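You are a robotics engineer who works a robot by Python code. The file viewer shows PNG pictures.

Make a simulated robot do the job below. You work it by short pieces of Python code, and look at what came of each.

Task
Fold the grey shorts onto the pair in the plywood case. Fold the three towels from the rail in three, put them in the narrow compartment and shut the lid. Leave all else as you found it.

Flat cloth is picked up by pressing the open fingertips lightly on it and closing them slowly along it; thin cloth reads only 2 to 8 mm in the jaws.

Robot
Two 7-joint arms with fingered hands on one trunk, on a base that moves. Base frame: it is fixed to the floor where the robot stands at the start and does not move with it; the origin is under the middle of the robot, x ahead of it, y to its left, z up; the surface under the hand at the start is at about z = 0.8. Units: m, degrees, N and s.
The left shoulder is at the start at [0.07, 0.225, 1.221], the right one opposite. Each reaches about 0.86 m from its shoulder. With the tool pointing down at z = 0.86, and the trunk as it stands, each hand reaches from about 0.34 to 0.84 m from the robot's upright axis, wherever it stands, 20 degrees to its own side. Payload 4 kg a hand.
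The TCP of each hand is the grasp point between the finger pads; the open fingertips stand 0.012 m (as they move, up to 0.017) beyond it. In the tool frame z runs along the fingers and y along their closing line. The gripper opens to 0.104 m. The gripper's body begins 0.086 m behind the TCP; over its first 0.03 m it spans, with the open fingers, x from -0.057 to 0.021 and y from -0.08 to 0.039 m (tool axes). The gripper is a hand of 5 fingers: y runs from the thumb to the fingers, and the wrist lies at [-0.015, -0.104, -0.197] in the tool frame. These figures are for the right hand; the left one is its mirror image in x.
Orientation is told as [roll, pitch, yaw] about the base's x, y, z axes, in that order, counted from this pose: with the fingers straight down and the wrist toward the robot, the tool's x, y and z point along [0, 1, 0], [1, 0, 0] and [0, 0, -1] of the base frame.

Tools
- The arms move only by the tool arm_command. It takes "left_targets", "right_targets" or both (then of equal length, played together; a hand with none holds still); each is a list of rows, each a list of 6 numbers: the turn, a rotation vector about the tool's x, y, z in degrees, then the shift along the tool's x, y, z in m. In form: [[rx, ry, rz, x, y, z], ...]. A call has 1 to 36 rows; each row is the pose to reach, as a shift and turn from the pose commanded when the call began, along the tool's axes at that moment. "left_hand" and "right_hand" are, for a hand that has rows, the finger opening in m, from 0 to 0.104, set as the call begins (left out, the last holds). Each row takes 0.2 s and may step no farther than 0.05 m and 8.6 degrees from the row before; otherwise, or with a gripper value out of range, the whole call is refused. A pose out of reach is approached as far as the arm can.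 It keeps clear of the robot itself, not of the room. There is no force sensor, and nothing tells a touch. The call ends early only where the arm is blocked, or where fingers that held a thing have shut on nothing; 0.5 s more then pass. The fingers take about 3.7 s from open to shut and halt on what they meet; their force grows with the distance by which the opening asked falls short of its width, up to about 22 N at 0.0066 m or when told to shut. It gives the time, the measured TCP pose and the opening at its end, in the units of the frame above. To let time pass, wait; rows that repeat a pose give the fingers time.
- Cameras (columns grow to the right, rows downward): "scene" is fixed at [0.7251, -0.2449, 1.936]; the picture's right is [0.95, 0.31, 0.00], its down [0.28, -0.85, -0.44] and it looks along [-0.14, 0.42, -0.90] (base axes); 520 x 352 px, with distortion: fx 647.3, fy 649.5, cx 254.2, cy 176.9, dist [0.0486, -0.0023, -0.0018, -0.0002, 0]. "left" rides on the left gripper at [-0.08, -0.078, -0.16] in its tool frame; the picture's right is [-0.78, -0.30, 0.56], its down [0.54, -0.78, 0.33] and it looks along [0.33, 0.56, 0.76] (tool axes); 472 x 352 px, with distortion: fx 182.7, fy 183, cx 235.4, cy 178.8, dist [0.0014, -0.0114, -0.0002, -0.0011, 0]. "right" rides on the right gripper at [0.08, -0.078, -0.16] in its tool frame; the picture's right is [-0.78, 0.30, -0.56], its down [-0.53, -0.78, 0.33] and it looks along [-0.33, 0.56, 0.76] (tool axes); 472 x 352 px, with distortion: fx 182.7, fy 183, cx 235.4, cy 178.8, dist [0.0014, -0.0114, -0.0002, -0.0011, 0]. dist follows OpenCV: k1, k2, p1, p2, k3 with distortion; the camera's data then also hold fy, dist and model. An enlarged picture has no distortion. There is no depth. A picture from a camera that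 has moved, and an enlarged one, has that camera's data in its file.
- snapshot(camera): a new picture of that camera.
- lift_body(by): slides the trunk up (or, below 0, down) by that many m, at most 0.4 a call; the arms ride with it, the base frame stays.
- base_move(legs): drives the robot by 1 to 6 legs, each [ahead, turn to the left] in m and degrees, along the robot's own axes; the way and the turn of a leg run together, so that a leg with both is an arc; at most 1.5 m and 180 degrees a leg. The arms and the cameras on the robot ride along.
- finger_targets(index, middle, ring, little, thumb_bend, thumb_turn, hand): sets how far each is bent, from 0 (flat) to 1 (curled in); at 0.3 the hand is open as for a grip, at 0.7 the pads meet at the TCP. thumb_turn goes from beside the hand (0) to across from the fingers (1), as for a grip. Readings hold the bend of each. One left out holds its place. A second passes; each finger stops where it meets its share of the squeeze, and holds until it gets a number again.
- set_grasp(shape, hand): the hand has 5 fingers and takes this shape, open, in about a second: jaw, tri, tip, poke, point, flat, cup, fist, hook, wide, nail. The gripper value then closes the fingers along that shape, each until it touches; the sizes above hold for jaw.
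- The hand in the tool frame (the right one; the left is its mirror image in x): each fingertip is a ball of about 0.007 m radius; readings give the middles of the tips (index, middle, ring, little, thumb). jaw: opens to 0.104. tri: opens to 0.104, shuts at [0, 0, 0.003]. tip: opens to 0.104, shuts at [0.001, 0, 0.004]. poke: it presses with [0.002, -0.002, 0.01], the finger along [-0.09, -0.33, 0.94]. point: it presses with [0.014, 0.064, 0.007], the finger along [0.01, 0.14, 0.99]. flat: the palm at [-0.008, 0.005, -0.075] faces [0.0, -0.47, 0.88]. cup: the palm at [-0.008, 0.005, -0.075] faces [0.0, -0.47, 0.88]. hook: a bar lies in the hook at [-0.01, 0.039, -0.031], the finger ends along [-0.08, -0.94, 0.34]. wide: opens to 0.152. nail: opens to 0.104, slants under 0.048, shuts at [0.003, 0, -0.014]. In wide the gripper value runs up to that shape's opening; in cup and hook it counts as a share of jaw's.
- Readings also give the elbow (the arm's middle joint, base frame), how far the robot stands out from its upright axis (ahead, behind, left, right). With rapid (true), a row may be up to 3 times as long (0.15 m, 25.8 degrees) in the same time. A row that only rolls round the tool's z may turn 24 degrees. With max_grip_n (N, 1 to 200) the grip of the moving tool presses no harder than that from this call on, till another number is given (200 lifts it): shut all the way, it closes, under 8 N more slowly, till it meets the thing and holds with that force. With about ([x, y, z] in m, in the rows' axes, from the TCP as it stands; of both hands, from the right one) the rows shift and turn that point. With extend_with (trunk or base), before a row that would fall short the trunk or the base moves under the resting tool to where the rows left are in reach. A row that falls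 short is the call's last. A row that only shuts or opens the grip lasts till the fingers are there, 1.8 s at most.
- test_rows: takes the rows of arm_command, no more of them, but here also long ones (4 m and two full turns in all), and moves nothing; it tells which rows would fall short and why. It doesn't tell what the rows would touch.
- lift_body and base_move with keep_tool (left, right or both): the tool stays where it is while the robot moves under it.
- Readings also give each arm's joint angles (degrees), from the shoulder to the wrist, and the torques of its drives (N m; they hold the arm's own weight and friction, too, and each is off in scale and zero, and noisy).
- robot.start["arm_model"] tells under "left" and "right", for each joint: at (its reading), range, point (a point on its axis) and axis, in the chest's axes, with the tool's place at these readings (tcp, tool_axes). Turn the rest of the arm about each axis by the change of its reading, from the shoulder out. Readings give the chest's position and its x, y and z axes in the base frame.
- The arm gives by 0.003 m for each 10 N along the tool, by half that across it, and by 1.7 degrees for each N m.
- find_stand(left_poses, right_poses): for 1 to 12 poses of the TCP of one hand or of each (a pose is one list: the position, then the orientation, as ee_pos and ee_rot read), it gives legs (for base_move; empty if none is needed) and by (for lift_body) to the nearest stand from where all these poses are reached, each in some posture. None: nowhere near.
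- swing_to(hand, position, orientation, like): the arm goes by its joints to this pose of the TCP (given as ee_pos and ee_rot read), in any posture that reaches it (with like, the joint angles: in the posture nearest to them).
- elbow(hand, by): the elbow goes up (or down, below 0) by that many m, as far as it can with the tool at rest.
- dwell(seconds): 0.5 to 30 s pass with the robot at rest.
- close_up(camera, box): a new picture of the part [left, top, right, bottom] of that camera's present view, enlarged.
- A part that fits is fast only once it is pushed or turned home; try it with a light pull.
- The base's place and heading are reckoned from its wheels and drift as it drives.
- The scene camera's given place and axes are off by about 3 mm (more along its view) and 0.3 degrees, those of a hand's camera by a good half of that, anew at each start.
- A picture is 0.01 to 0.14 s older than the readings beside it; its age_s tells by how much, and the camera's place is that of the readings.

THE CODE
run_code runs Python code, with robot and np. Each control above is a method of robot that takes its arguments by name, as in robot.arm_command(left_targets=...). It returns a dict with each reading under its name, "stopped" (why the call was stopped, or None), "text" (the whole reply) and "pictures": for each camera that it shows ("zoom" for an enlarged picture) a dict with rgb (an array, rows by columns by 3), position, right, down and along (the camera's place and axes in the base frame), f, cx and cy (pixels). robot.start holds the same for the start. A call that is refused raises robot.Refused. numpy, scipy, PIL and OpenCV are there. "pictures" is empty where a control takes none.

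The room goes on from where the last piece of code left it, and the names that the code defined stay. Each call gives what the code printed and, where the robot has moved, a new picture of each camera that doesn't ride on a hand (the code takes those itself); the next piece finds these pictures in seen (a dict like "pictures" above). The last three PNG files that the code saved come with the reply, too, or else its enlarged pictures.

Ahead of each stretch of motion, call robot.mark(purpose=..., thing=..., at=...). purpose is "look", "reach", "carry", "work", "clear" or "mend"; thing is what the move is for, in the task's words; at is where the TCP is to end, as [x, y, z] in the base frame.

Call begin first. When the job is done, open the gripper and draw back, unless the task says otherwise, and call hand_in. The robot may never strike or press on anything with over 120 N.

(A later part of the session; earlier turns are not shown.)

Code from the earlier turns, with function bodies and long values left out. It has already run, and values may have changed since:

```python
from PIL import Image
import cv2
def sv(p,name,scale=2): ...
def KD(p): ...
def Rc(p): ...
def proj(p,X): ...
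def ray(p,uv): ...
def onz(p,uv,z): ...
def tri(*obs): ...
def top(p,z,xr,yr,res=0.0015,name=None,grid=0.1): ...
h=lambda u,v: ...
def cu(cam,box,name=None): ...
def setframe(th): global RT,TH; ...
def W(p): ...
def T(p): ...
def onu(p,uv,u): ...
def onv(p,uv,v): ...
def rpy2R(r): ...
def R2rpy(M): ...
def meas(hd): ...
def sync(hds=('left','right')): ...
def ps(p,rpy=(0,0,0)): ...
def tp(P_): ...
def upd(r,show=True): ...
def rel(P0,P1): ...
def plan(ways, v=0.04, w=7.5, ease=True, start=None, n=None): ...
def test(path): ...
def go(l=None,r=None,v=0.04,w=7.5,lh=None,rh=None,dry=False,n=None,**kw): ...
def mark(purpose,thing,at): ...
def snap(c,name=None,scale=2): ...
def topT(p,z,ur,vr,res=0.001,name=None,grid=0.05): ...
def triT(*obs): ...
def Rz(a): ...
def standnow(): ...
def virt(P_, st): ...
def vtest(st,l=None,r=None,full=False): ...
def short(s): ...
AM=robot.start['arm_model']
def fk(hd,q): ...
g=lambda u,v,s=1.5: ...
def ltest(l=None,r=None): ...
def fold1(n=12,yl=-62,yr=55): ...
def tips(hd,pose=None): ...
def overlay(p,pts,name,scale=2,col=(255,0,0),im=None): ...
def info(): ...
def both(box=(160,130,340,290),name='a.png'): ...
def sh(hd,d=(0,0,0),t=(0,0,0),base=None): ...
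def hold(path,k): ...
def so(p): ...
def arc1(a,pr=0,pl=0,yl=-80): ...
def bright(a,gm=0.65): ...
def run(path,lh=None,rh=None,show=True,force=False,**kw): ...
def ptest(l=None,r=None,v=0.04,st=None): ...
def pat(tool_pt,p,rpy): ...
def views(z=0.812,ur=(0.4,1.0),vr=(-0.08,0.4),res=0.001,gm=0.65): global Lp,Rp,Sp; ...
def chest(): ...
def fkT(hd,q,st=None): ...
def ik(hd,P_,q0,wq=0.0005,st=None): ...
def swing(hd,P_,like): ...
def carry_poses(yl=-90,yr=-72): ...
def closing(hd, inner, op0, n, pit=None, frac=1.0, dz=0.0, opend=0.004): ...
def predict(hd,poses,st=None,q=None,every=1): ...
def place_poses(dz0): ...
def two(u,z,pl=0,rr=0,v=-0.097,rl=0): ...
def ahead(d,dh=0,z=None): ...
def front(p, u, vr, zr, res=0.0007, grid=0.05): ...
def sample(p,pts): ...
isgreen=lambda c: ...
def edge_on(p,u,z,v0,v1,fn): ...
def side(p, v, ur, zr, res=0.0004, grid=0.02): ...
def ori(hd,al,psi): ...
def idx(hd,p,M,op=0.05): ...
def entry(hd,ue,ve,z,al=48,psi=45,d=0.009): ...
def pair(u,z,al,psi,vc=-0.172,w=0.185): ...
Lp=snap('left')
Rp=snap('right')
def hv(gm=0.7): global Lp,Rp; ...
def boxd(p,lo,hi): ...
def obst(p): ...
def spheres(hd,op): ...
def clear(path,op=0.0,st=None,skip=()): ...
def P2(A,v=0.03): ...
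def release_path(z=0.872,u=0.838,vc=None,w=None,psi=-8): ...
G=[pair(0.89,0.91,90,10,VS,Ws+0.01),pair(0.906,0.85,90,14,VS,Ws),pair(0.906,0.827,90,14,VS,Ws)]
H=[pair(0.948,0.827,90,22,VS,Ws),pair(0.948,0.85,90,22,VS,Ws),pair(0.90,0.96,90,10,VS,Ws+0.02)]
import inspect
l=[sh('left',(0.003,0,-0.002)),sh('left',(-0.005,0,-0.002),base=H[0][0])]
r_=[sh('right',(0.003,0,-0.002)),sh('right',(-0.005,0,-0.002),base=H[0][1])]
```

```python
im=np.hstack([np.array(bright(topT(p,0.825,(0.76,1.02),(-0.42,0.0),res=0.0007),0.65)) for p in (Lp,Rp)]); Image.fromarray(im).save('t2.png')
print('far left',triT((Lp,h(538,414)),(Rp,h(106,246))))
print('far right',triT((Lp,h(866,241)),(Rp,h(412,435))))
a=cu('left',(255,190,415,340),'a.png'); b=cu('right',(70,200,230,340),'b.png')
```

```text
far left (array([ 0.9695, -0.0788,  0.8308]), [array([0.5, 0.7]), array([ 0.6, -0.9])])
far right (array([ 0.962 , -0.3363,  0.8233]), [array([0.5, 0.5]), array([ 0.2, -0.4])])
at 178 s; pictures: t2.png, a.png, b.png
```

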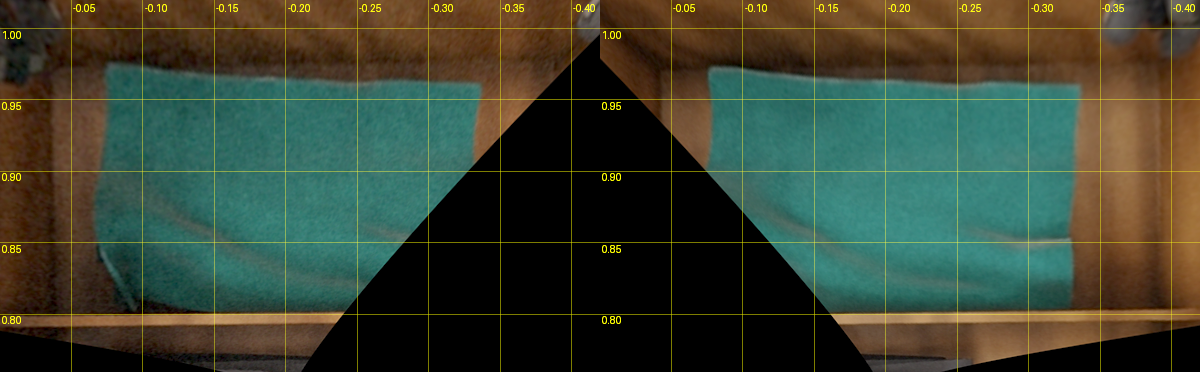

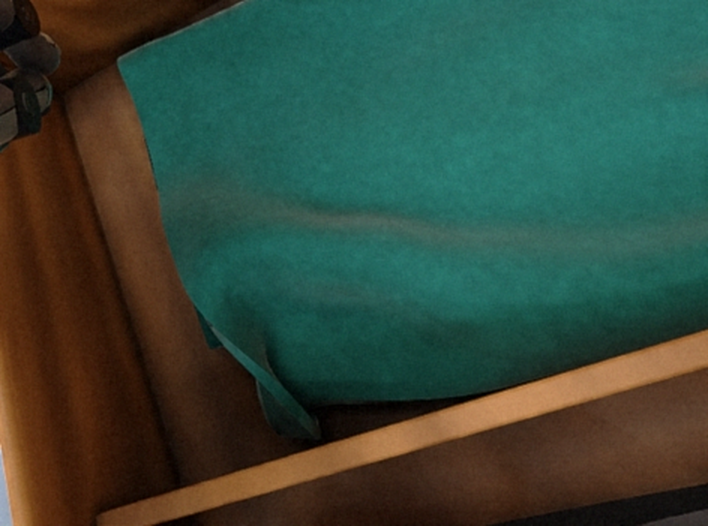

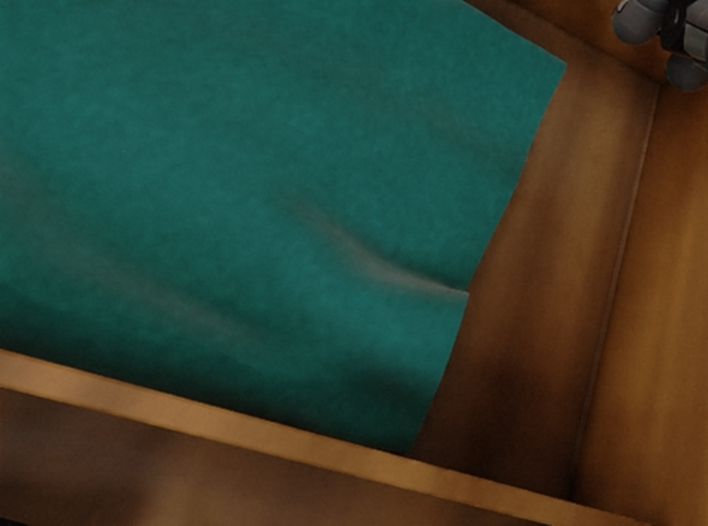

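```python
ML,MR=ori('left',48,45),ori('right',48,45)
print(R2rpy(ML),R2rpy(MR))
preL=idx('left',(0.89,0.27,1.105),ML); preR=idx('right',(0.89,-0.008,1.105),MR)
print(tp(preL),tp(preR))
midL=ps((0.85,0.03,1.02),(-20,-5,15)); midR=ps((0.85,-0.20,1.02),(20,-5,-15))
eL=entry('left',0.98,0.25,1.085); eR=entry('right',0.98,0.012,1.085)
print(ltest([midL,preL]+eL,[midR,preR]+eR))
pa=plan({'left':[midL,preL]+eL,'right':[midR,preR]+eR})
clear(pa,0.05)
```

```text
[-51.8567 -31.7007  33.7877] [ 51.8567 -31.7007 -33.7877]
(array([0.8645, 0.2612, 1.0863]), array([-51.8567, -31.7007,  33.7877])) (array([0.8645, 0.0008, 1.0863]), array([ 51.8567, -31.7007, -33.7877]))
OK
left 15 rows; ik err 0.000; j6 -92..-57; elbow end [0.61 0.54 1.17] {}
right 15 rows; ik err 0.000; j6 -69..-21; elbow end [ 0.46 -0.06  1.05] {}
at 178 s; pictures: scene
```

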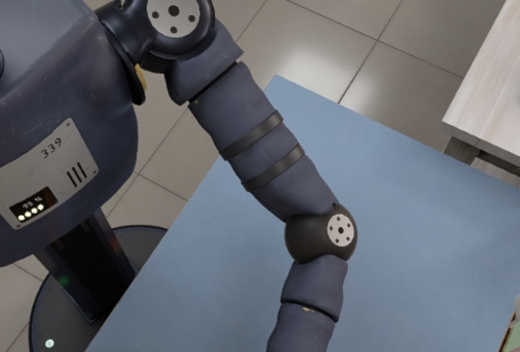

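```python
for P_ in eL:
    S=spheres('left',0.05); c=T(P_[0])+S[:,:3]@(RT.T@P_[1]).T
    m=(c[:,1]+S[:,3])>0.305
    print(tp(P_)[0].round(3),'max u beyond v .305',(c[m,0]+S[m,3]).max().round(3))
print(tp(eR[-1])[0].round(3))
for A in ([pair(0.93,1.09,48,45,0.131,0.19),pair(0.90,1.25,55,45,0.131,0.198),pair(0.89,1.44,62,50,0.131,0.198),pair(0.85,1.45,62,50,0.131,0.198),pair(0.80,1.40,64,48,0.06,0.198),pair(0.79,1.28,66,46,-0.12,0.198),pair(0.80,1.205,66,46,-0.205,0.198)],):
    print(ltest([eL[-1]]+[a[0] for a in A],[eR[-1]]+[a[1] for a in A]))
    predict('left',[preL,eL[-1]]+[a[0] for a in A]); predict('right',[preR,eR[-1]]+[a[1] for a in A])
print(AM['left']['range'],AM['right']['range'])
```

```text
[0.93  0.257 1.078] max u beyond v .305 0.955
[0.961 0.255 1.074] max u beyond v .305 0.986
[0.964 0.241 1.07 ] max u beyond v .305 0.98
[0.973 0.218 1.066] max u beyond v .305 0.948
[0.973 0.044 1.066]
OK
   l [0.86 0.26 1.09] elb [0.57 0.59 1.25] wr [0.65 0.32 1.13] [ 42.  77. -81. 131. -35. -71. 152.] e0.002
   l [0.97 0.22 1.07] elb [0.63 0.54 1.21] wr [0.76 0.27 1.11] [ 50.  62. -79. 108. -29. -61. 149.] e0.000
   l [0.93 0.23 1.09] elb [0.61 0.56 1.22] wr [0.72 0.28 1.13] [ 49.  68. -79. 119. -28. -66. 147.] e0.000
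   l [0.9  0.23 1.25] elb [0.6  0.58 1.28] wr [0.69 0.28 1.3 ] [ 67.  75. -69. 136.   3. -74. 120.] e0.001
   l [0.89 0.23 1.44] elb [0.65 0.54 1.33] wr [0.67 0.27 1.47] [ 94.  66. -58. 130.  29. -89.  93.] e0.001
   l [0.85 0.23 1.45] elb [0.65 0.54 1.34] wr [0.63 0.27 1.48] [ 97.  66. -56. 135.  34. -96.  93.] e0.000
   l [0.8  0.16 1.4 ] elb [0.7  0.47 1.35] wr [0.58 0.2  1.44] [  97.   50.  -63.  143.   28. -114.  102.] e0.000
   l [ 0.79 -0.02  1.28] elb [0.72 0.27 1.44] wr [0.58 0.02 1.33] [ 113.   14. -106.  124.   31. -115.  141.] e0.002
   l [ 0.8  -0.11  1.21] elb [0.71 0.19 1.38] wr [ 0.59 -0.07  1.26] [ 103.   -1. -112.  106.   26. -112.  144.] e0.000
   r [0.86 0.   1.09] elb [ 0.36 -0.01  1.01] wr [ 0.65 -0.05  1.12] [  7. -22. -14. 103.   7. -34.  16.] e0.001
   r [0.97 0.04 1.07] elb [ 0.45 -0.04  1.05] wr [ 0.76 -0.01  1.11] [ 26. -23. -16.  72.  -9. -20.  38.] e0.001
   r [0.93 0.04 1.09] elb [ 0.42 -0.04  1.03] wr [ 0.72 -0.02  1.13] [ 19. -21. -20.  87.  -7. -28.  37.] e0.000
   r [0.9  0.03 1.25] elb [ 0.48 -0.04  1.07] wr [ 0.69 -0.02  1.3 ] [ 31. -23. -23. 104. -11. -58.  36.] e0.000
   r [0.89 0.03 1.44] elb [ 0.57 -0.07  1.19] wr [ 0.67 -0.    1.47] [ 62. -23. -23.  99. -10. -78.  41.] e0.000
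   r [0.85 0.03 1.45] elb [ 0.57 -0.07  1.19] wr [ 0.63 -0.    1.48] [ 62. -23. -24. 107. -11. -85.  40.] e0.000
   r [ 0.8  -0.04  1.4 ] elb [ 0.55 -0.12  1.14] wr [ 0.58 -0.08  1.44] [ 53. -14. -20. 123.  -2. -92.  34.] e0.000
   r [ 0.79 -0.22  1.28] elb [ 0.45 -0.2   1.05] wr [ 0.58 -0.26  1.33] [ 34.   3.   6. 124.  28. -77.  13.] e0.001
   r [ 0.8  -0.3   1.21] elb [ 0.41 -0.22  1.03] wr [ 0.59 -0.34  1.26] [ 27.   8.  15. 112.  43. -65.  -2.] e0.000
[[-66.0, 170.0], [-23.0, 147.0], [-147.0, 147.0], [2.0, 144.0], [-164.0, 164.0], [-115.0, 115.0], [-172.0, 172.0]] [[-66.0, 170.0], [-23.0, 147.0], [-147.0, 147.0], [2.0, 144.0], [-164.0, 164.0], [-115.0, 115.0], [-172.0, 172.0]]
at 178 s; pictures: scene
```

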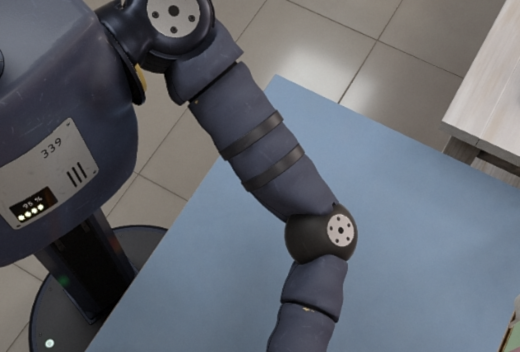

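```python
mark('reach','pink towel',(0.865,0.131,1.086))
midL=ps((0.86,0.03,1.01),(-15,-12,10)); midR=ps((0.86,-0.22,1.0),(12,-12,-10))
pa=plan({'left':[midL,preL],'right':[midR,preR]},0.04)
print(len(pa['left']))
k=4
r=run({hd:x[:k] for hd,x in pa.items()},lh=0.05,rh=0.05)
L1=snap('left'); R1=snap('right'); c1=cu('right',(40,170,260,350),'a.png')
r=run({hd:x[k:] for hd,x in pa.items()})
hv()
```

```text
11
t 180.5 stopped None base [0.2934, 0.0582, -30.2] chest z 1.3131
  left [0.8598 0.0269 1.0092] [-14.6 -12.2   9.9] open 0.05 q [52.9, 29.8, -71.4, 107.7, 8.6, -89.8, 98.6] elb [0.69 0.38 1.14]
  right [ 0.8598 -0.2214  0.9994] [ 11.8 -11.7  -9.8] open 0.0503 q [34.3, 20.5, -25.9, 89.3, 28.6, -61.9, 20.5] elb [ 0.42 -0.28  1.06]
t 182.5 stopped None base [0.2934, 0.0582, -30.2] chest z 1.3129
  left [0.8635 0.2609 1.0865] [-51.5 -31.7  33.4] open 0.05 q [28.5, 76.5, -66.1, 130.9, -35.0, -68.9, 149.2] elb [0.56 0.59 1.23]
  right [0.8642 0.0014 1.0869] [ 51.8 -31.6 -34. ] open 0.0503 q [19.2, 3.3, -37.2, 103.5, -16.3, -37.0, 70.8] elb [ 0.39 -0.16  1.01]
at 183 s; pictures: scene, a.png, left.png, right.png
```

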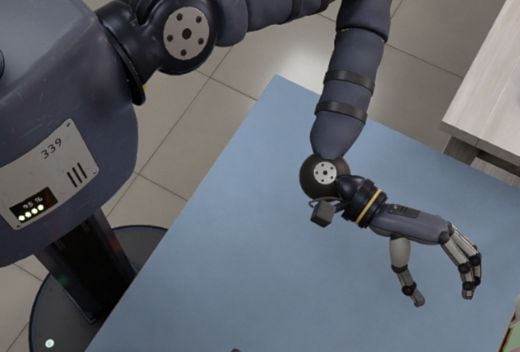

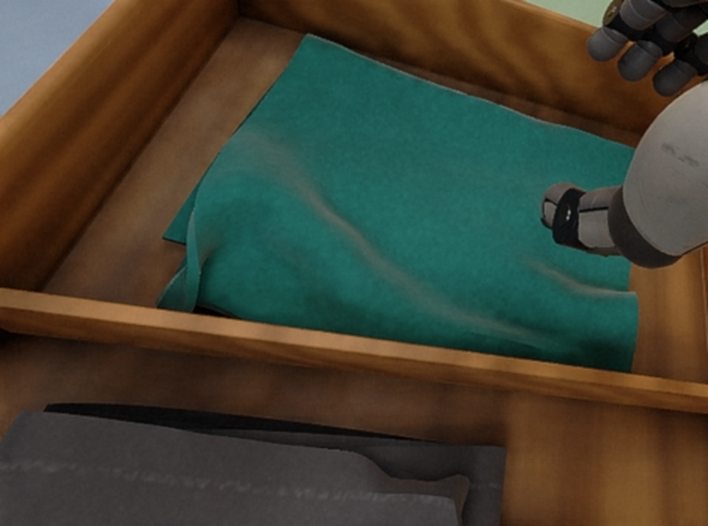

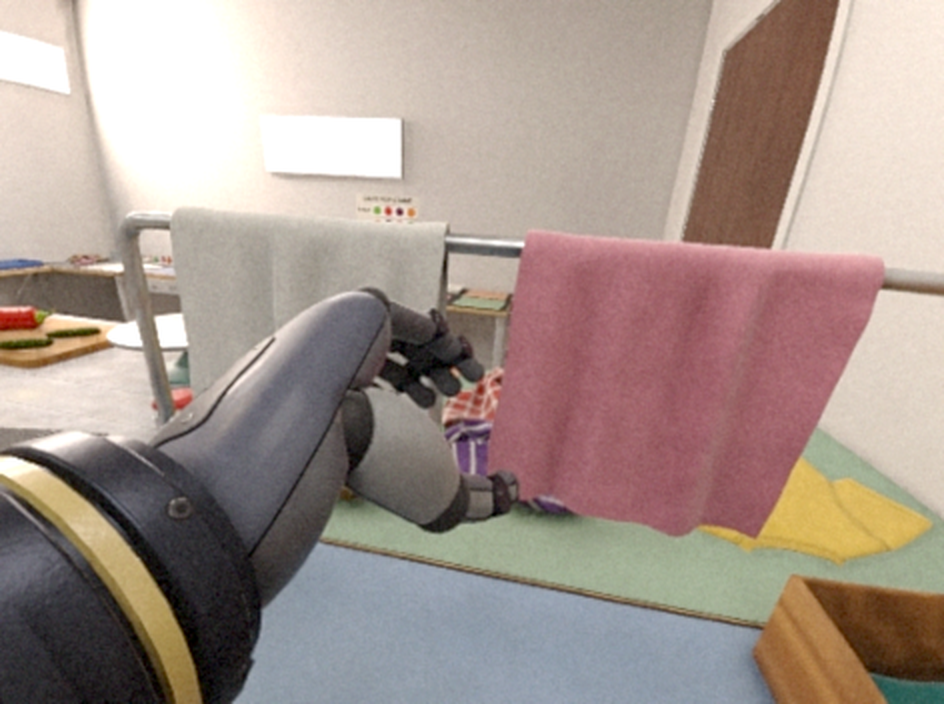

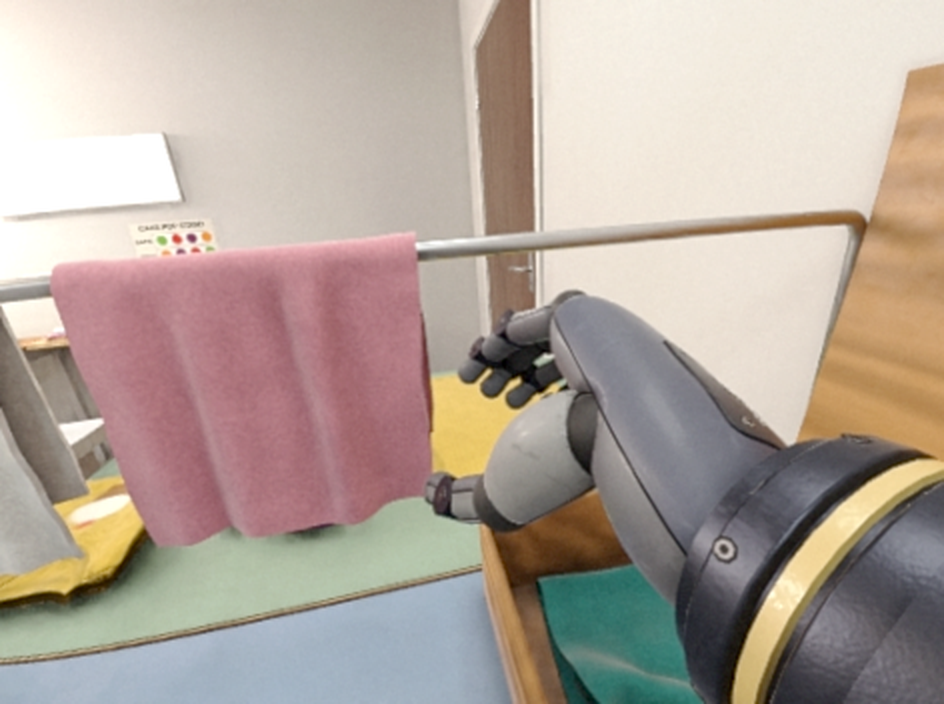

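```python
print(c1['rgb'].shape,a['rgb'].shape)
def crop(p,box,s,gm=0.6):
    return bright(p['rgb'][box[1]:box[3],box[0]:box[2]],gm).resize(((box[2]-box[0])*s,(box[3]-box[1])*s),Image.BICUBIC)
crop(c1,(80,70,240,230),5).save('a.png')
crop(a,(80,110,280,310),4).save('b.png')
c2=cu('right',(250,270,360,352)); bright(c2['rgb'],0.6).resize((944,704),Image.BICUBIC).save('c.png')
print(T(c1['position']),T(a['position']),T(c2['position']))
```

```text
(351, 472, 3) (351, 472, 3)
[ 0.7577 -0.1576  1.1533] [ 0.7943 -0.1701  1.1041] [0.696  0.0228 1.1843]
at 183 s; pictures: a.png, b.png, c.png
```

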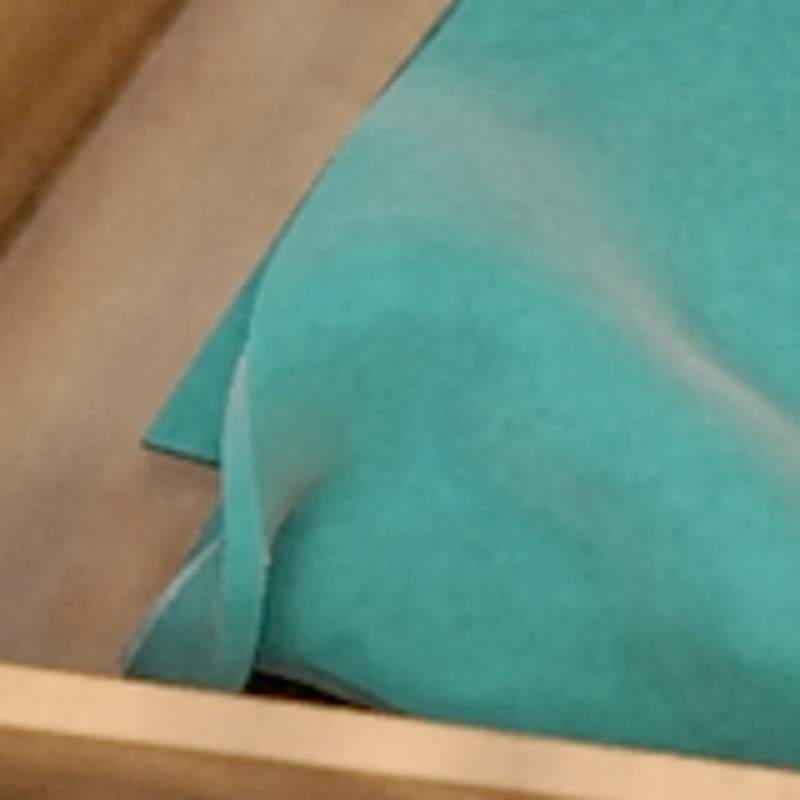

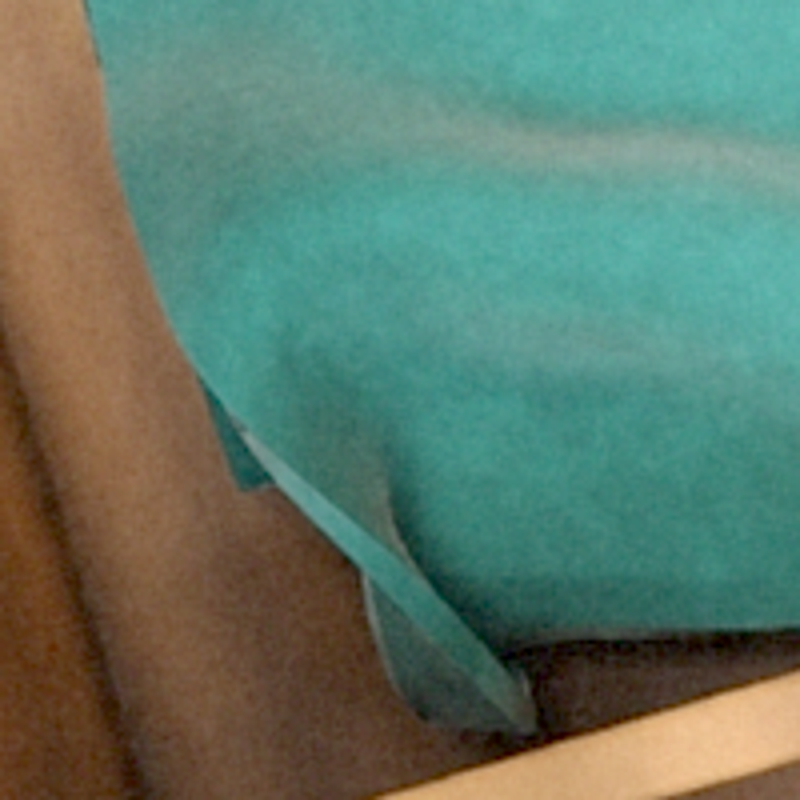

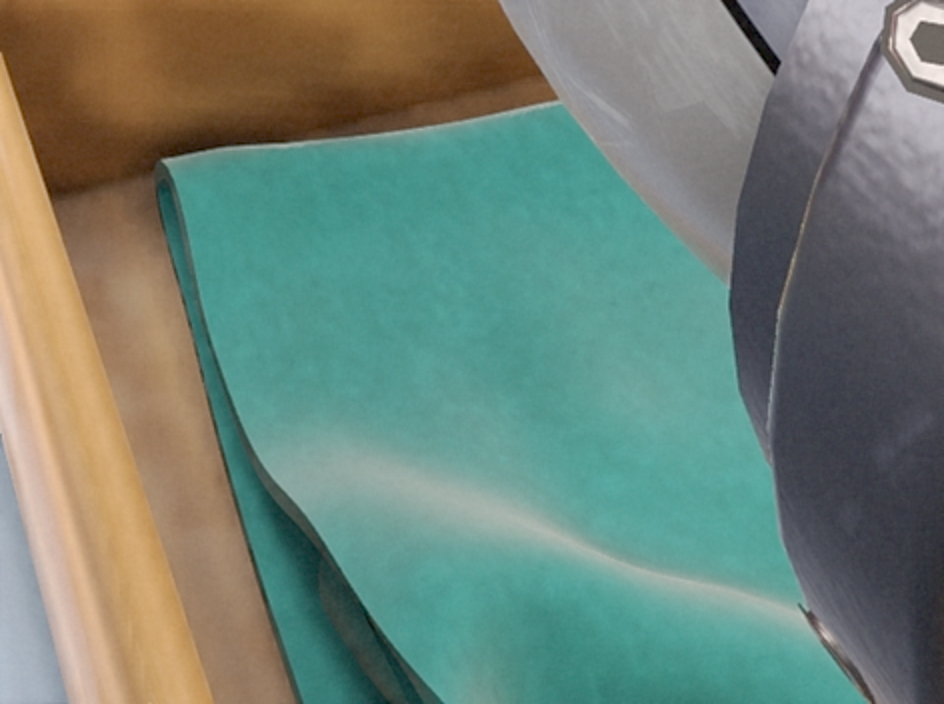

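```python
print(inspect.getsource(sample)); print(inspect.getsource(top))
from scipy.ndimage import gaussian_filter as gf
def sweep(pics,ur,vr,zs,res=0.001,win=7):
    us=np.arange(ur[1],ur[0],-res); vs=np.arange(vr[1],vr[0],-res); U,V=np.meshgrid(us,vs,indexing='ij'); sc=[]
    for z in zs:
        F=[]
        for p in pics:
            g=sample(p,np.c_[U.ravel(),V.ravel(),np.full(U.size,z)]).astype(float).reshape(U.shape+(3,))
            ok=g.sum(2)>0; g=np.log(g[...,1]+5); g=gf(g,0.9)-gf(g,4); g=g/np.sqrt(gf(g*g,win)+1e-6); F.append(g*ok)
        s=0
        for i in range(len(F)):
            for j in range(i): s=s+gf(F[i]*F[j],win)
        sc.append(s)
    sc=np.array(sc); return us,vs,zs[sc.argmax(0)],sc.max(0)
zs=np.arange(0.805,0.875,0.001)
us,vs,Z,S_=sweep([a,b,c1,c2],(0.80,0.98),(-0.35,-0.05),zs)
np.set_printoptions(linewidth=220)
print(vs[15::20].round(2))
for i in range(5,len(us),10): print(round(us[i],3),((Z[i,15::20]-0.8)*1000).round().astype(int),S_[i,15::20].round(1))
import cv2
Image.fromarray(cv2.applyColorMap(np.clip((Z-0.805)/0.06*255,0,255).astype(np.uint8),cv2.COLORMAP_JET)[...,::-1]).resize((900,540)).save('z.png')
```

```text
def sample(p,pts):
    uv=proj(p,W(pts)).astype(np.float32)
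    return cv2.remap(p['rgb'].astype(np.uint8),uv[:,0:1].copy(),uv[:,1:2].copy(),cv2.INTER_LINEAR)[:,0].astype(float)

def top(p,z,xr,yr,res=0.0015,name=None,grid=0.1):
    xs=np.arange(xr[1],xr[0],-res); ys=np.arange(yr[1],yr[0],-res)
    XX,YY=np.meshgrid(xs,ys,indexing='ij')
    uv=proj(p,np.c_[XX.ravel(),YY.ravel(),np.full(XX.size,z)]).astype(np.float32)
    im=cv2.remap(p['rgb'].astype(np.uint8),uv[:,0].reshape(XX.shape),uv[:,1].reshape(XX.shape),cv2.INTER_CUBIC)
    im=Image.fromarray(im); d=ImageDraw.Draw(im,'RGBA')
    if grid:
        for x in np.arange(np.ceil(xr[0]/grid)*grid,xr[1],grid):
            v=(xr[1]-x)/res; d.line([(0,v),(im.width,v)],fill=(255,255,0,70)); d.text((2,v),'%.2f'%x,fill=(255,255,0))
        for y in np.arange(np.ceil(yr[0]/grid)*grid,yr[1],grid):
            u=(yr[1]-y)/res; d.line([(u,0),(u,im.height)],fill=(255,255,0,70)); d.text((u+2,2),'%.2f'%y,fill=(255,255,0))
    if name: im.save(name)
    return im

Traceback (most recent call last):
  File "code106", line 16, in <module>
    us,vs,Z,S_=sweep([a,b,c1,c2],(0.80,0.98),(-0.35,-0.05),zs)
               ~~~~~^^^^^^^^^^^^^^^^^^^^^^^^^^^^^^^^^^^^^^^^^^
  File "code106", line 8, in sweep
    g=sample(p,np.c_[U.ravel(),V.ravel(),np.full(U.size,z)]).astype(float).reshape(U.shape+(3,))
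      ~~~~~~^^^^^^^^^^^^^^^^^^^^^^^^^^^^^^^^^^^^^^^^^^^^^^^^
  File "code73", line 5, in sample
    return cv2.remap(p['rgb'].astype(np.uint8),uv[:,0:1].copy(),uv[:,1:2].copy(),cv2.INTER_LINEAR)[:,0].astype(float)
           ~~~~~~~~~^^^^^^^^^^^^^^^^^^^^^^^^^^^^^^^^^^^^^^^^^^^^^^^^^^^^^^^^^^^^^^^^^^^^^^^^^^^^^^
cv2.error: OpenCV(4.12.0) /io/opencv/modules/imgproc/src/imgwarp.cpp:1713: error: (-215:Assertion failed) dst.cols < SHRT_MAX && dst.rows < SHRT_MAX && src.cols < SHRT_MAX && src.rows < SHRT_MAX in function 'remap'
at 183 s; pictures: none, as the robot has not moved
```

```python
def sweep(pics,ur,vr,zs,res=0.001,win=7,ch=1):
    us=np.arange(ur[1],ur[0],-res); vs=np.arange(vr[1],vr[0],-res); U,V=np.meshgrid(us,vs,indexing='ij'); sc=[]
    G_=[np.log(gf(p['rgb'][...,ch].astype(np.float32),0.7)+5) for p in pics]
    for z in zs:
        F=[]; X=W(np.c_[U.ravel(),V.ravel(),np.full(U.size,z)])
        for p,gi in zip(pics,G_):
            uv=proj(p,X).astype(np.float32)
            g=cv2.remap(gi,uv[:,0].reshape(U.shape),uv[:,1].reshape(U.shape),cv2.INTER_LINEAR,borderMode=cv2.BORDER_REPLICATE)
            ok=((uv[:,0]>0)&(uv[:,0]<gi.shape[1]-1)&(uv[:,1]>0)&(uv[:,1]<gi.shape[0]-1)).reshape(U.shape)
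            g=gf(g,1.0)-gf(g,4); g=g/np.sqrt(gf(g*g,win)+1e-6); F.append(g*ok)
        s=0
        for i in range(len(F)):
            for j in range(i): s=s+gf(F[i]*F[j],win)
        sc.append(s)
    sc=np.array(sc); return us,vs,zs[sc.argmax(0)],sc.max(0)
zs=np.arange(0.805,0.875,0.001)
us,vs,Z,S_=sweep([a,b,c1,c2],(0.80,0.98),(-0.35,-0.05),zs)
np.set_printoptions(linewidth=220)
print(vs[15::20].round(2))
for i in range(5,len(us),10): print(round(us[i],3),((Z[i,15::20]-0.8)*1000).round().astype(int),S_[i,15::20].round(1))
Image.fromarray(cv2.applyColorMap(np.clip((Z-0.805)/0.06*255,0,255).astype(np.uint8),cv2.COLORMAP_JET)[...,::-1]).resize((900,540)).save('z.png')
```

```text
[-0.07 -0.09 -0.11 -0.13 -0.15 -0.17 -0.19 -0.21 -0.23 -0.25 -0.27 -0.29 -0.31 -0.33 -0.35]
0.975 [15 23 23 17 15 16 16 33  7 35  5  5  5  7  5] [1.2 2.6 3.  2.6 1.7 0.9 0.7 0.2 0.2 0.1 0.2 0.4 0.5 0.7 0.2]
0.965 [28 30 29 27 23 24 22 36 15 35 12 28 31 18  5] [0.9 2.  2.  2.  1.7 0.9 0.5 0.1 0.2 0.2 0.2 0.7 0.7 0.8 0.2]
0.955 [19 44 35 35 32 31 26 50 24 36 13 40 37 30  5] [0.9 0.8 0.7 0.9 0.9 0.6 0.3 0.  0.1 0.1 0.3 1.2 1.  0.6 0.2]
0.945 [17 20 18 19 20 20 20  5  5  6 11 49 50 40  5] [1.5 0.7 1.3 1.3 1.  0.9 0.5 0.1 0.2 0.3 0.5 1.2 0.9 0.3 0.2]
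0.935 [18 19 19 19 19 19 19  5 12 14 10 67 63 12 47] [1.4 0.9 1.7 1.7 1.1 1.4 0.9 0.4 0.4 0.4 0.5 0.8 0.6 0.1 0.2]
0.925 [42 20 18 18 19 19 18  5  6 16  9 74 74 17 31] [1.2 0.9 1.4 1.8 1.4 1.7 0.8 1.2 1.1 0.6 0.4 0.6 0.3 0.1 0.1]
0.915 [38 21 19 19 20 20  6  6  9 16 10 74  5 37 74] [1.6 0.8 1.1 1.9 1.3 1.4 0.9 1.8 1.8 0.9 0.1 0.1 0.2 0.1 0.2]
0.905 [39 60 20 20 21 20 10 10 17 10  6 63  5 43 68] [1.4 0.8 0.8 1.7 1.1 1.2 1.6 1.9 1.8 1.2 0.2 0.  0.2 0.1 0.2]
0.895 [39 61 42 21 22 20 13 14 12 11  8 44 28 74 70] [1.  1.  1.  1.  1.2 1.4 1.7 1.7 2.  1.4 0.2 0.2 0.2 0.1 0.3]
0.885 [40 61 42  7 23 21 19 19 13 18 11 73 34 74 73] [1.1 0.8 0.8 0.5 1.4 1.6 1.4 1.8 2.5 1.7 0.5 0.3 0.2 0.  0.1]
0.875 [42 72 71 33 25 21 20 21 15 18 15 29 42 13 15] [1.3 0.6 0.6 0.8 1.2 2.  2.3 1.8 2.1 1.6 0.6 0.4 0.2 0.2 0.1]
0.865 [45 46 39 32 29 21 19 21 20 20 16 33 18 21 17] [1.2 0.8 0.5 1.3 1.9 1.1 2.6 2.  1.7 1.6 0.4 0.3 0.3 0.4 0.1]
0.855 [48 49 44 50 31 33 20 16 19 23 12 33 28 28 48] [1.1 1.2 1.3 1.2 1.7 0.9 2.  2.1 1.8 1.8 0.5 0.5 0.8 0.5 0.1]
0.845 [50 51 46 53 49 33 27 19 20 23 26 34 40 42 49] [0.8 1.2 0.8 1.3 0.9 0.8 2.1 1.9 1.7 1.2 0.6 0.5 0.7 0.6 0.2]
0.835 [54 53 50 55 49 32 32 19 20 23 33 32 40 45 28] [0.5 0.8 0.4 0.8 0.8 0.7 1.2 1.3 1.3 0.5 0.5 0.6 0.5 0.7 0.3]
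0.825 [54 55 55 57 59 36 36 25 22 29 30 40 42 45 28] [0.4 0.8 0.5 0.4 0.5 0.6 0.4 0.9 0.8 0.4 0.5 0.3 0.6 0.6 0.3]
0.815 [55 56 58 60 62 67 67 68 70 46 45 62 50 51 50] [0.3 0.5 0.5 0.2 0.3 0.4 0.5 0.6 0.4 0.2 0.2 0.1 0.3 0.2 0.1]
0.805 [55 56 32 60 67 69 69 70 73 74 74 62 69 69 70] [ 0.2  0.2  0.6  0.3  0.5  0.7  0.9  0.8  0.9  0.8  0.5 -0.   0.4  0.7  0.8]
at 183 s; pictures: z.png
```

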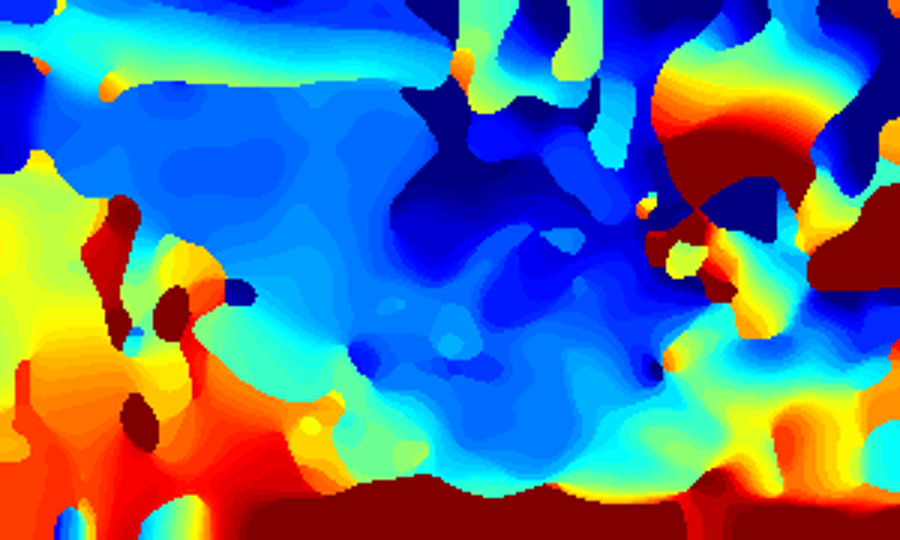

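```python
zs=np.arange(0.802,0.86,0.0004)
for nm,pp in (('a-c2',[a,c2]),('c1-c2',[c1,c2])):
    us,vs,Z,S_=sweep(pp,(0.84,0.97),(-0.21,-0.035),zs,res=0.0006,win=8)
    print(nm,vs[8::17].round(3))
    for i in range(8,len(us),17): print(round(us[i],3),' '.join('%5.1f'%((z-0.8)*1000) if s>0.45 else '    .' for z,s in zip(Z[i,8::17],S_[i,8::17])))
def z2(p,box,s,uv): return (box[0]+(uv[0]+.5)/s-.5,box[1]+(uv[1]+.5)/s-.5)
print('bottom corner',triT((c1,z2(c1,(80,70),5,(141,443))),(a,z2(a,(80,110),4,(240,490)))))
print('far corner',triT((c2,((163+.5)/2-.5,(160+.5)/2-.5)),(a,(118/1.5,62/1.5)),(c1,(307/1.5,34/1.5))))
```

```text
a-c2 [-0.04  -0.05  -0.06  -0.07  -0.081 -0.091 -0.101 -0.111 -0.121 -0.132 -0.142 -0.152 -0.162 -0.172 -0.183 -0.193 -0.203]
0.965  44.4  21.6     .  29.2  29.2     .     .  27.6  25.6  24.0  22.0     .     .     .     .     .     .
0.955     .   7.2     .     .  28.8     .     .  23.2     .     .     .     .     .     .     .     .     .
0.945  43.6     .     .  20.4     .     .     .     .  22.4  21.2     .  22.4  21.2  21.2     .     .     .
0.935  43.6     .     .  20.8     .     .  19.6  19.2  18.8  20.4     .     .     .  20.0  20.4     .     .
0.924  44.0     .     .  21.2     .  20.8  19.2  18.8  18.8  19.2     .     .  20.0  19.2     .     .     .
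0.914  43.2     .     .  22.0     .     .     .  19.6  20.0     .     .     .  20.4     .     .     .     .
0.904  26.4     .     .     .     .     .     .     .  20.4  20.8  21.6     .     .     .     .     .     .
0.894  25.6   2.0     .     .     .     .     .     .     .     .  22.0  23.6     .     .     .     .     .
0.884  14.4     .     .  39.2     .     .     .     .     .     .  23.6  24.4     .     .     .     .     .
0.873  41.6     .  22.4  43.2     .     .     .     .     .     .     .     .     .     .     .     .     .
0.863  42.0     .     .     .     .     .     .     .     .  31.2  30.0     .     .     .     .     .     .
0.853     .  59.6     .  50.4  50.4     .     .  44.8     .  48.4     .     .     .     .     .     .     .
0.843     .     .     .     .  51.6     .     .     .  42.0  42.4     .     .     .     .     .     .     .
c1-c2 [-0.04  -0.05  -0.06  -0.07  -0.081 -0.091 -0.101 -0.111 -0.121 -0.132 -0.142 -0.152 -0.162 -0.172 -0.183 -0.193 -0.203]
0.965     .     .     .  27.2  27.2  30.8  29.6  27.6  25.6  24.4  25.2  24.8  24.4  24.8  23.6     .     .
0.955  47.2     .   6.0     .  25.2     .     .  20.0  20.4     .     .     .     .     .     .     .     .
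0.945  46.0     .     .  16.4     .  18.4  18.0  18.4  19.6  18.8  19.6  20.0  19.6  20.8  19.2     .     .
0.935  46.4     .     .  16.8  17.2  18.0  17.6  17.2  18.0  17.6  17.2     .  18.8  18.8  18.0     .     .
0.924  46.0     .     .  18.0  18.0  18.0  17.2  16.8  16.8  17.2  17.6  18.8  18.4  17.6  17.2     .     .
0.914  26.4     .     .  19.2     .  18.8  17.6  16.8  17.2  17.6  18.4  19.2  18.8  18.0     .     .     .
0.904  26.0     .     .  10.0     .     .     .     .  18.8  18.8  19.6  20.0  19.6  18.8     .     .     .
0.894  26.0     .     .  12.8     .     .     .     .     .  20.8  20.8  21.6  20.8     .     .     .     .
0.884  10.8     .     .  11.6     .     .     .     .     .     .  22.0  22.4  22.0     .     .     .     .
0.873  44.4     .     .  10.8     .     .     .     .     .     .  24.0     .     .     .     .     .     .
0.863  44.8     .     .  44.0     .     .     .     .     .  30.0  28.4     .     .     .     .     .     .
0.853     .     .     .  46.8  47.2     .  46.4  43.2     .     .  30.0  28.4     .     .     .     .     .
0.843     .     .     .     .  49.2     .     .  36.8  39.2  38.4     .     .     .     .     .     .     .
bottom corner (array([ 0.8365, -0.067 ,  0.821 ]), [array([-0.3, -1.1]), array([1.4, 0.9])])
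far corner (array([ 0.9706, -0.077 ,  0.8274]), [array([0.5, 0.7]), array([ 0.8, -0.9]), array([-1.1, -0.4])])
at 183 s; pictures: none, as the robot has not moved
```

```python
c3=cu('right',(268,312,322,352)); bright(c3['rgb'],0.45).resize((944,704),Image.BICUBIC).save('a.png')
c4=cu('right',(256,280,310,320)); bright(c4['rgb'],0.5).resize((944,704),Image.BICUBIC).save('b.png')
c5=cu('right',(185,105,245,150)); bright(c5['rgb'],0.7).resize((944,704),Image.BICUBIC).save('c.png')
print(c3['f'],c5['f'])
```

```text
1521.5 1427.6
at 183 s; pictures: a.png, b.png, c.png
```

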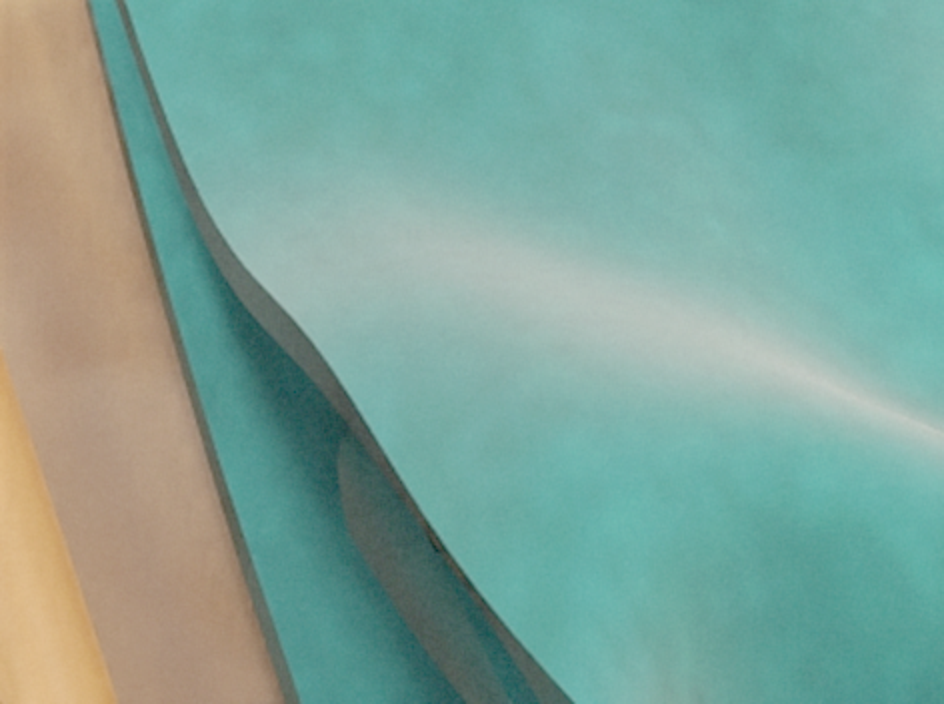

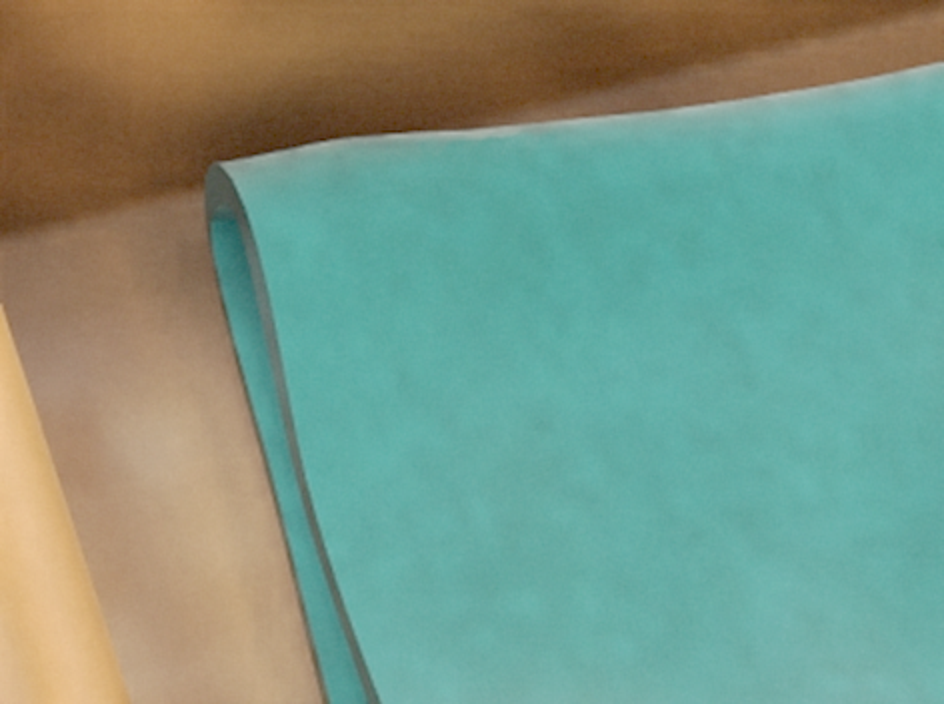

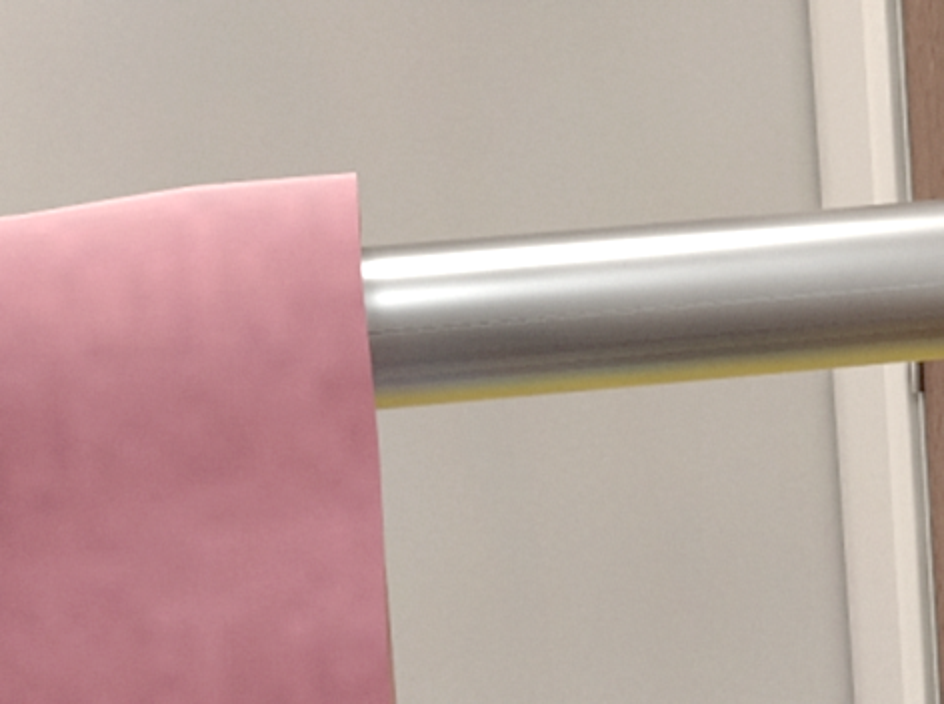

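```python
pinkL,pinkR=Lp,Rp
pk1=cu('left',(230,105,450,280)); pk2=cu('right',(15,105,235,280))   # keep for later
mark('mend','green towel',(0.85,-0.2,0.95))
mL=ps((0.86,0.075,1.0),(-15,-8,10)); mR=ps((0.86,-0.21,1.0),(12,-8,-10))
eL_,eR_=pair(0.85,0.95,88,0,-0.203,0.215)
pa=plan({'left':[mL,eL_],'right':[mR,eR_]},0.04); clear(pa,0.05)
k=int(np.argmin([abs(T(p[0])[1]-0.075) for p in pa['left']]))+1; print(k,len(pa['left']))
r=run({hd:x[:k] for hd,x in pa.items()})
def boxfor(cam,pts,m=6):
    p=snap(cam); uv=proj(p,W(np.array(pts,float)))
    return [int(max(0,uv[:,0].min()-m)),int(max(0,uv[:,1].min()-m)),int(min(472,uv[:,0].max()+m)),int(min(352,uv[:,1].max()+m))]
def rect(u0,u1,v0,v1,z): return [(u,v,z) for u in (u0,u1) for v in (v0,v1)]
m1=cu('left',boxfor('left',rect(0.8,0.98,-0.2,-0.06,0.825))); m2=cu('left',boxfor('left',rect(0.8,0.98,-0.34,-0.18,0.825)))
m3=cu('right',boxfor('right',rect(0.8,0.98,-0.34,-0.18,0.825)))
r=run({hd:x[k:] for hd,x in pa.items()})
m4=cu('left',boxfor('left',rect(0.8,0.98,-0.2,-0.06,0.825))); m5=cu('right',boxfor('right',rect(0.8,0.98,-0.34,-0.18,0.825)))
for n,p in (('a',m1),('b',m2),('c',m5)): bright(p['rgb'],0.55).resize((p['rgb'].shape[1]*2,p['rgb'].shape[0]*2),Image.BICUBIC).save(n+'.png')
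for p in (m1,m3,m4,m5): print(T(p['position']).round(3))
```

```text
left 12 rows; ik err 0.000; j6 -87..-69; elbow end [0.69 0.23 1.15] {}
right 12 rows; ik err 0.000; j6 -58..-39; elbow end [ 0.44 -0.35  1.14] {}
7 12
t 184.4 stopped None base [0.2934, 0.0582, -30.2] chest z 1.3129
  left [0.8597 0.0676 0.9979] [-14.4  -7.8   9.7] open 0.05 q [52.1, 37.4, -70.4, 111.0, 14.9, -85.8, 98.4] elb [0.68 0.42 1.15]
  right [ 0.8594 -0.2151  0.9978] [11.6 -7.5 -9.6] open 0.0503 q [47.2, 31.6, -48.8, 87.4, 38.5, -57.3, 36.5] elb [ 0.43 -0.34  1.13]
t 186.6 stopped None base [0.2934, 0.0582, -30.2] chest z 1.3129
  left [ 0.8496 -0.0965  0.9496] [-1.9 -0.3  0.1] open 0.05 q [59.7, 5.4, -76.0, 74.0, 21.3, -85.0, 84.8] elb [0.69 0.23 1.15]
  right [ 0.8488 -0.3104  0.9499] [ 2.1  0.3 -0. ] open 0.0503 q [52.0, 34.1, -51.9, 70.3, 53.4, -55.1, 8.5] elb [ 0.44 -0.35  1.15]
[0.766 0.014 1.161]
[ 0.769 -0.153  1.159]
[ 0.771 -0.171  1.112]
[ 0.772 -0.236  1.113]
at 187 s; pictures: scene, a.png, b.png, c.png
```

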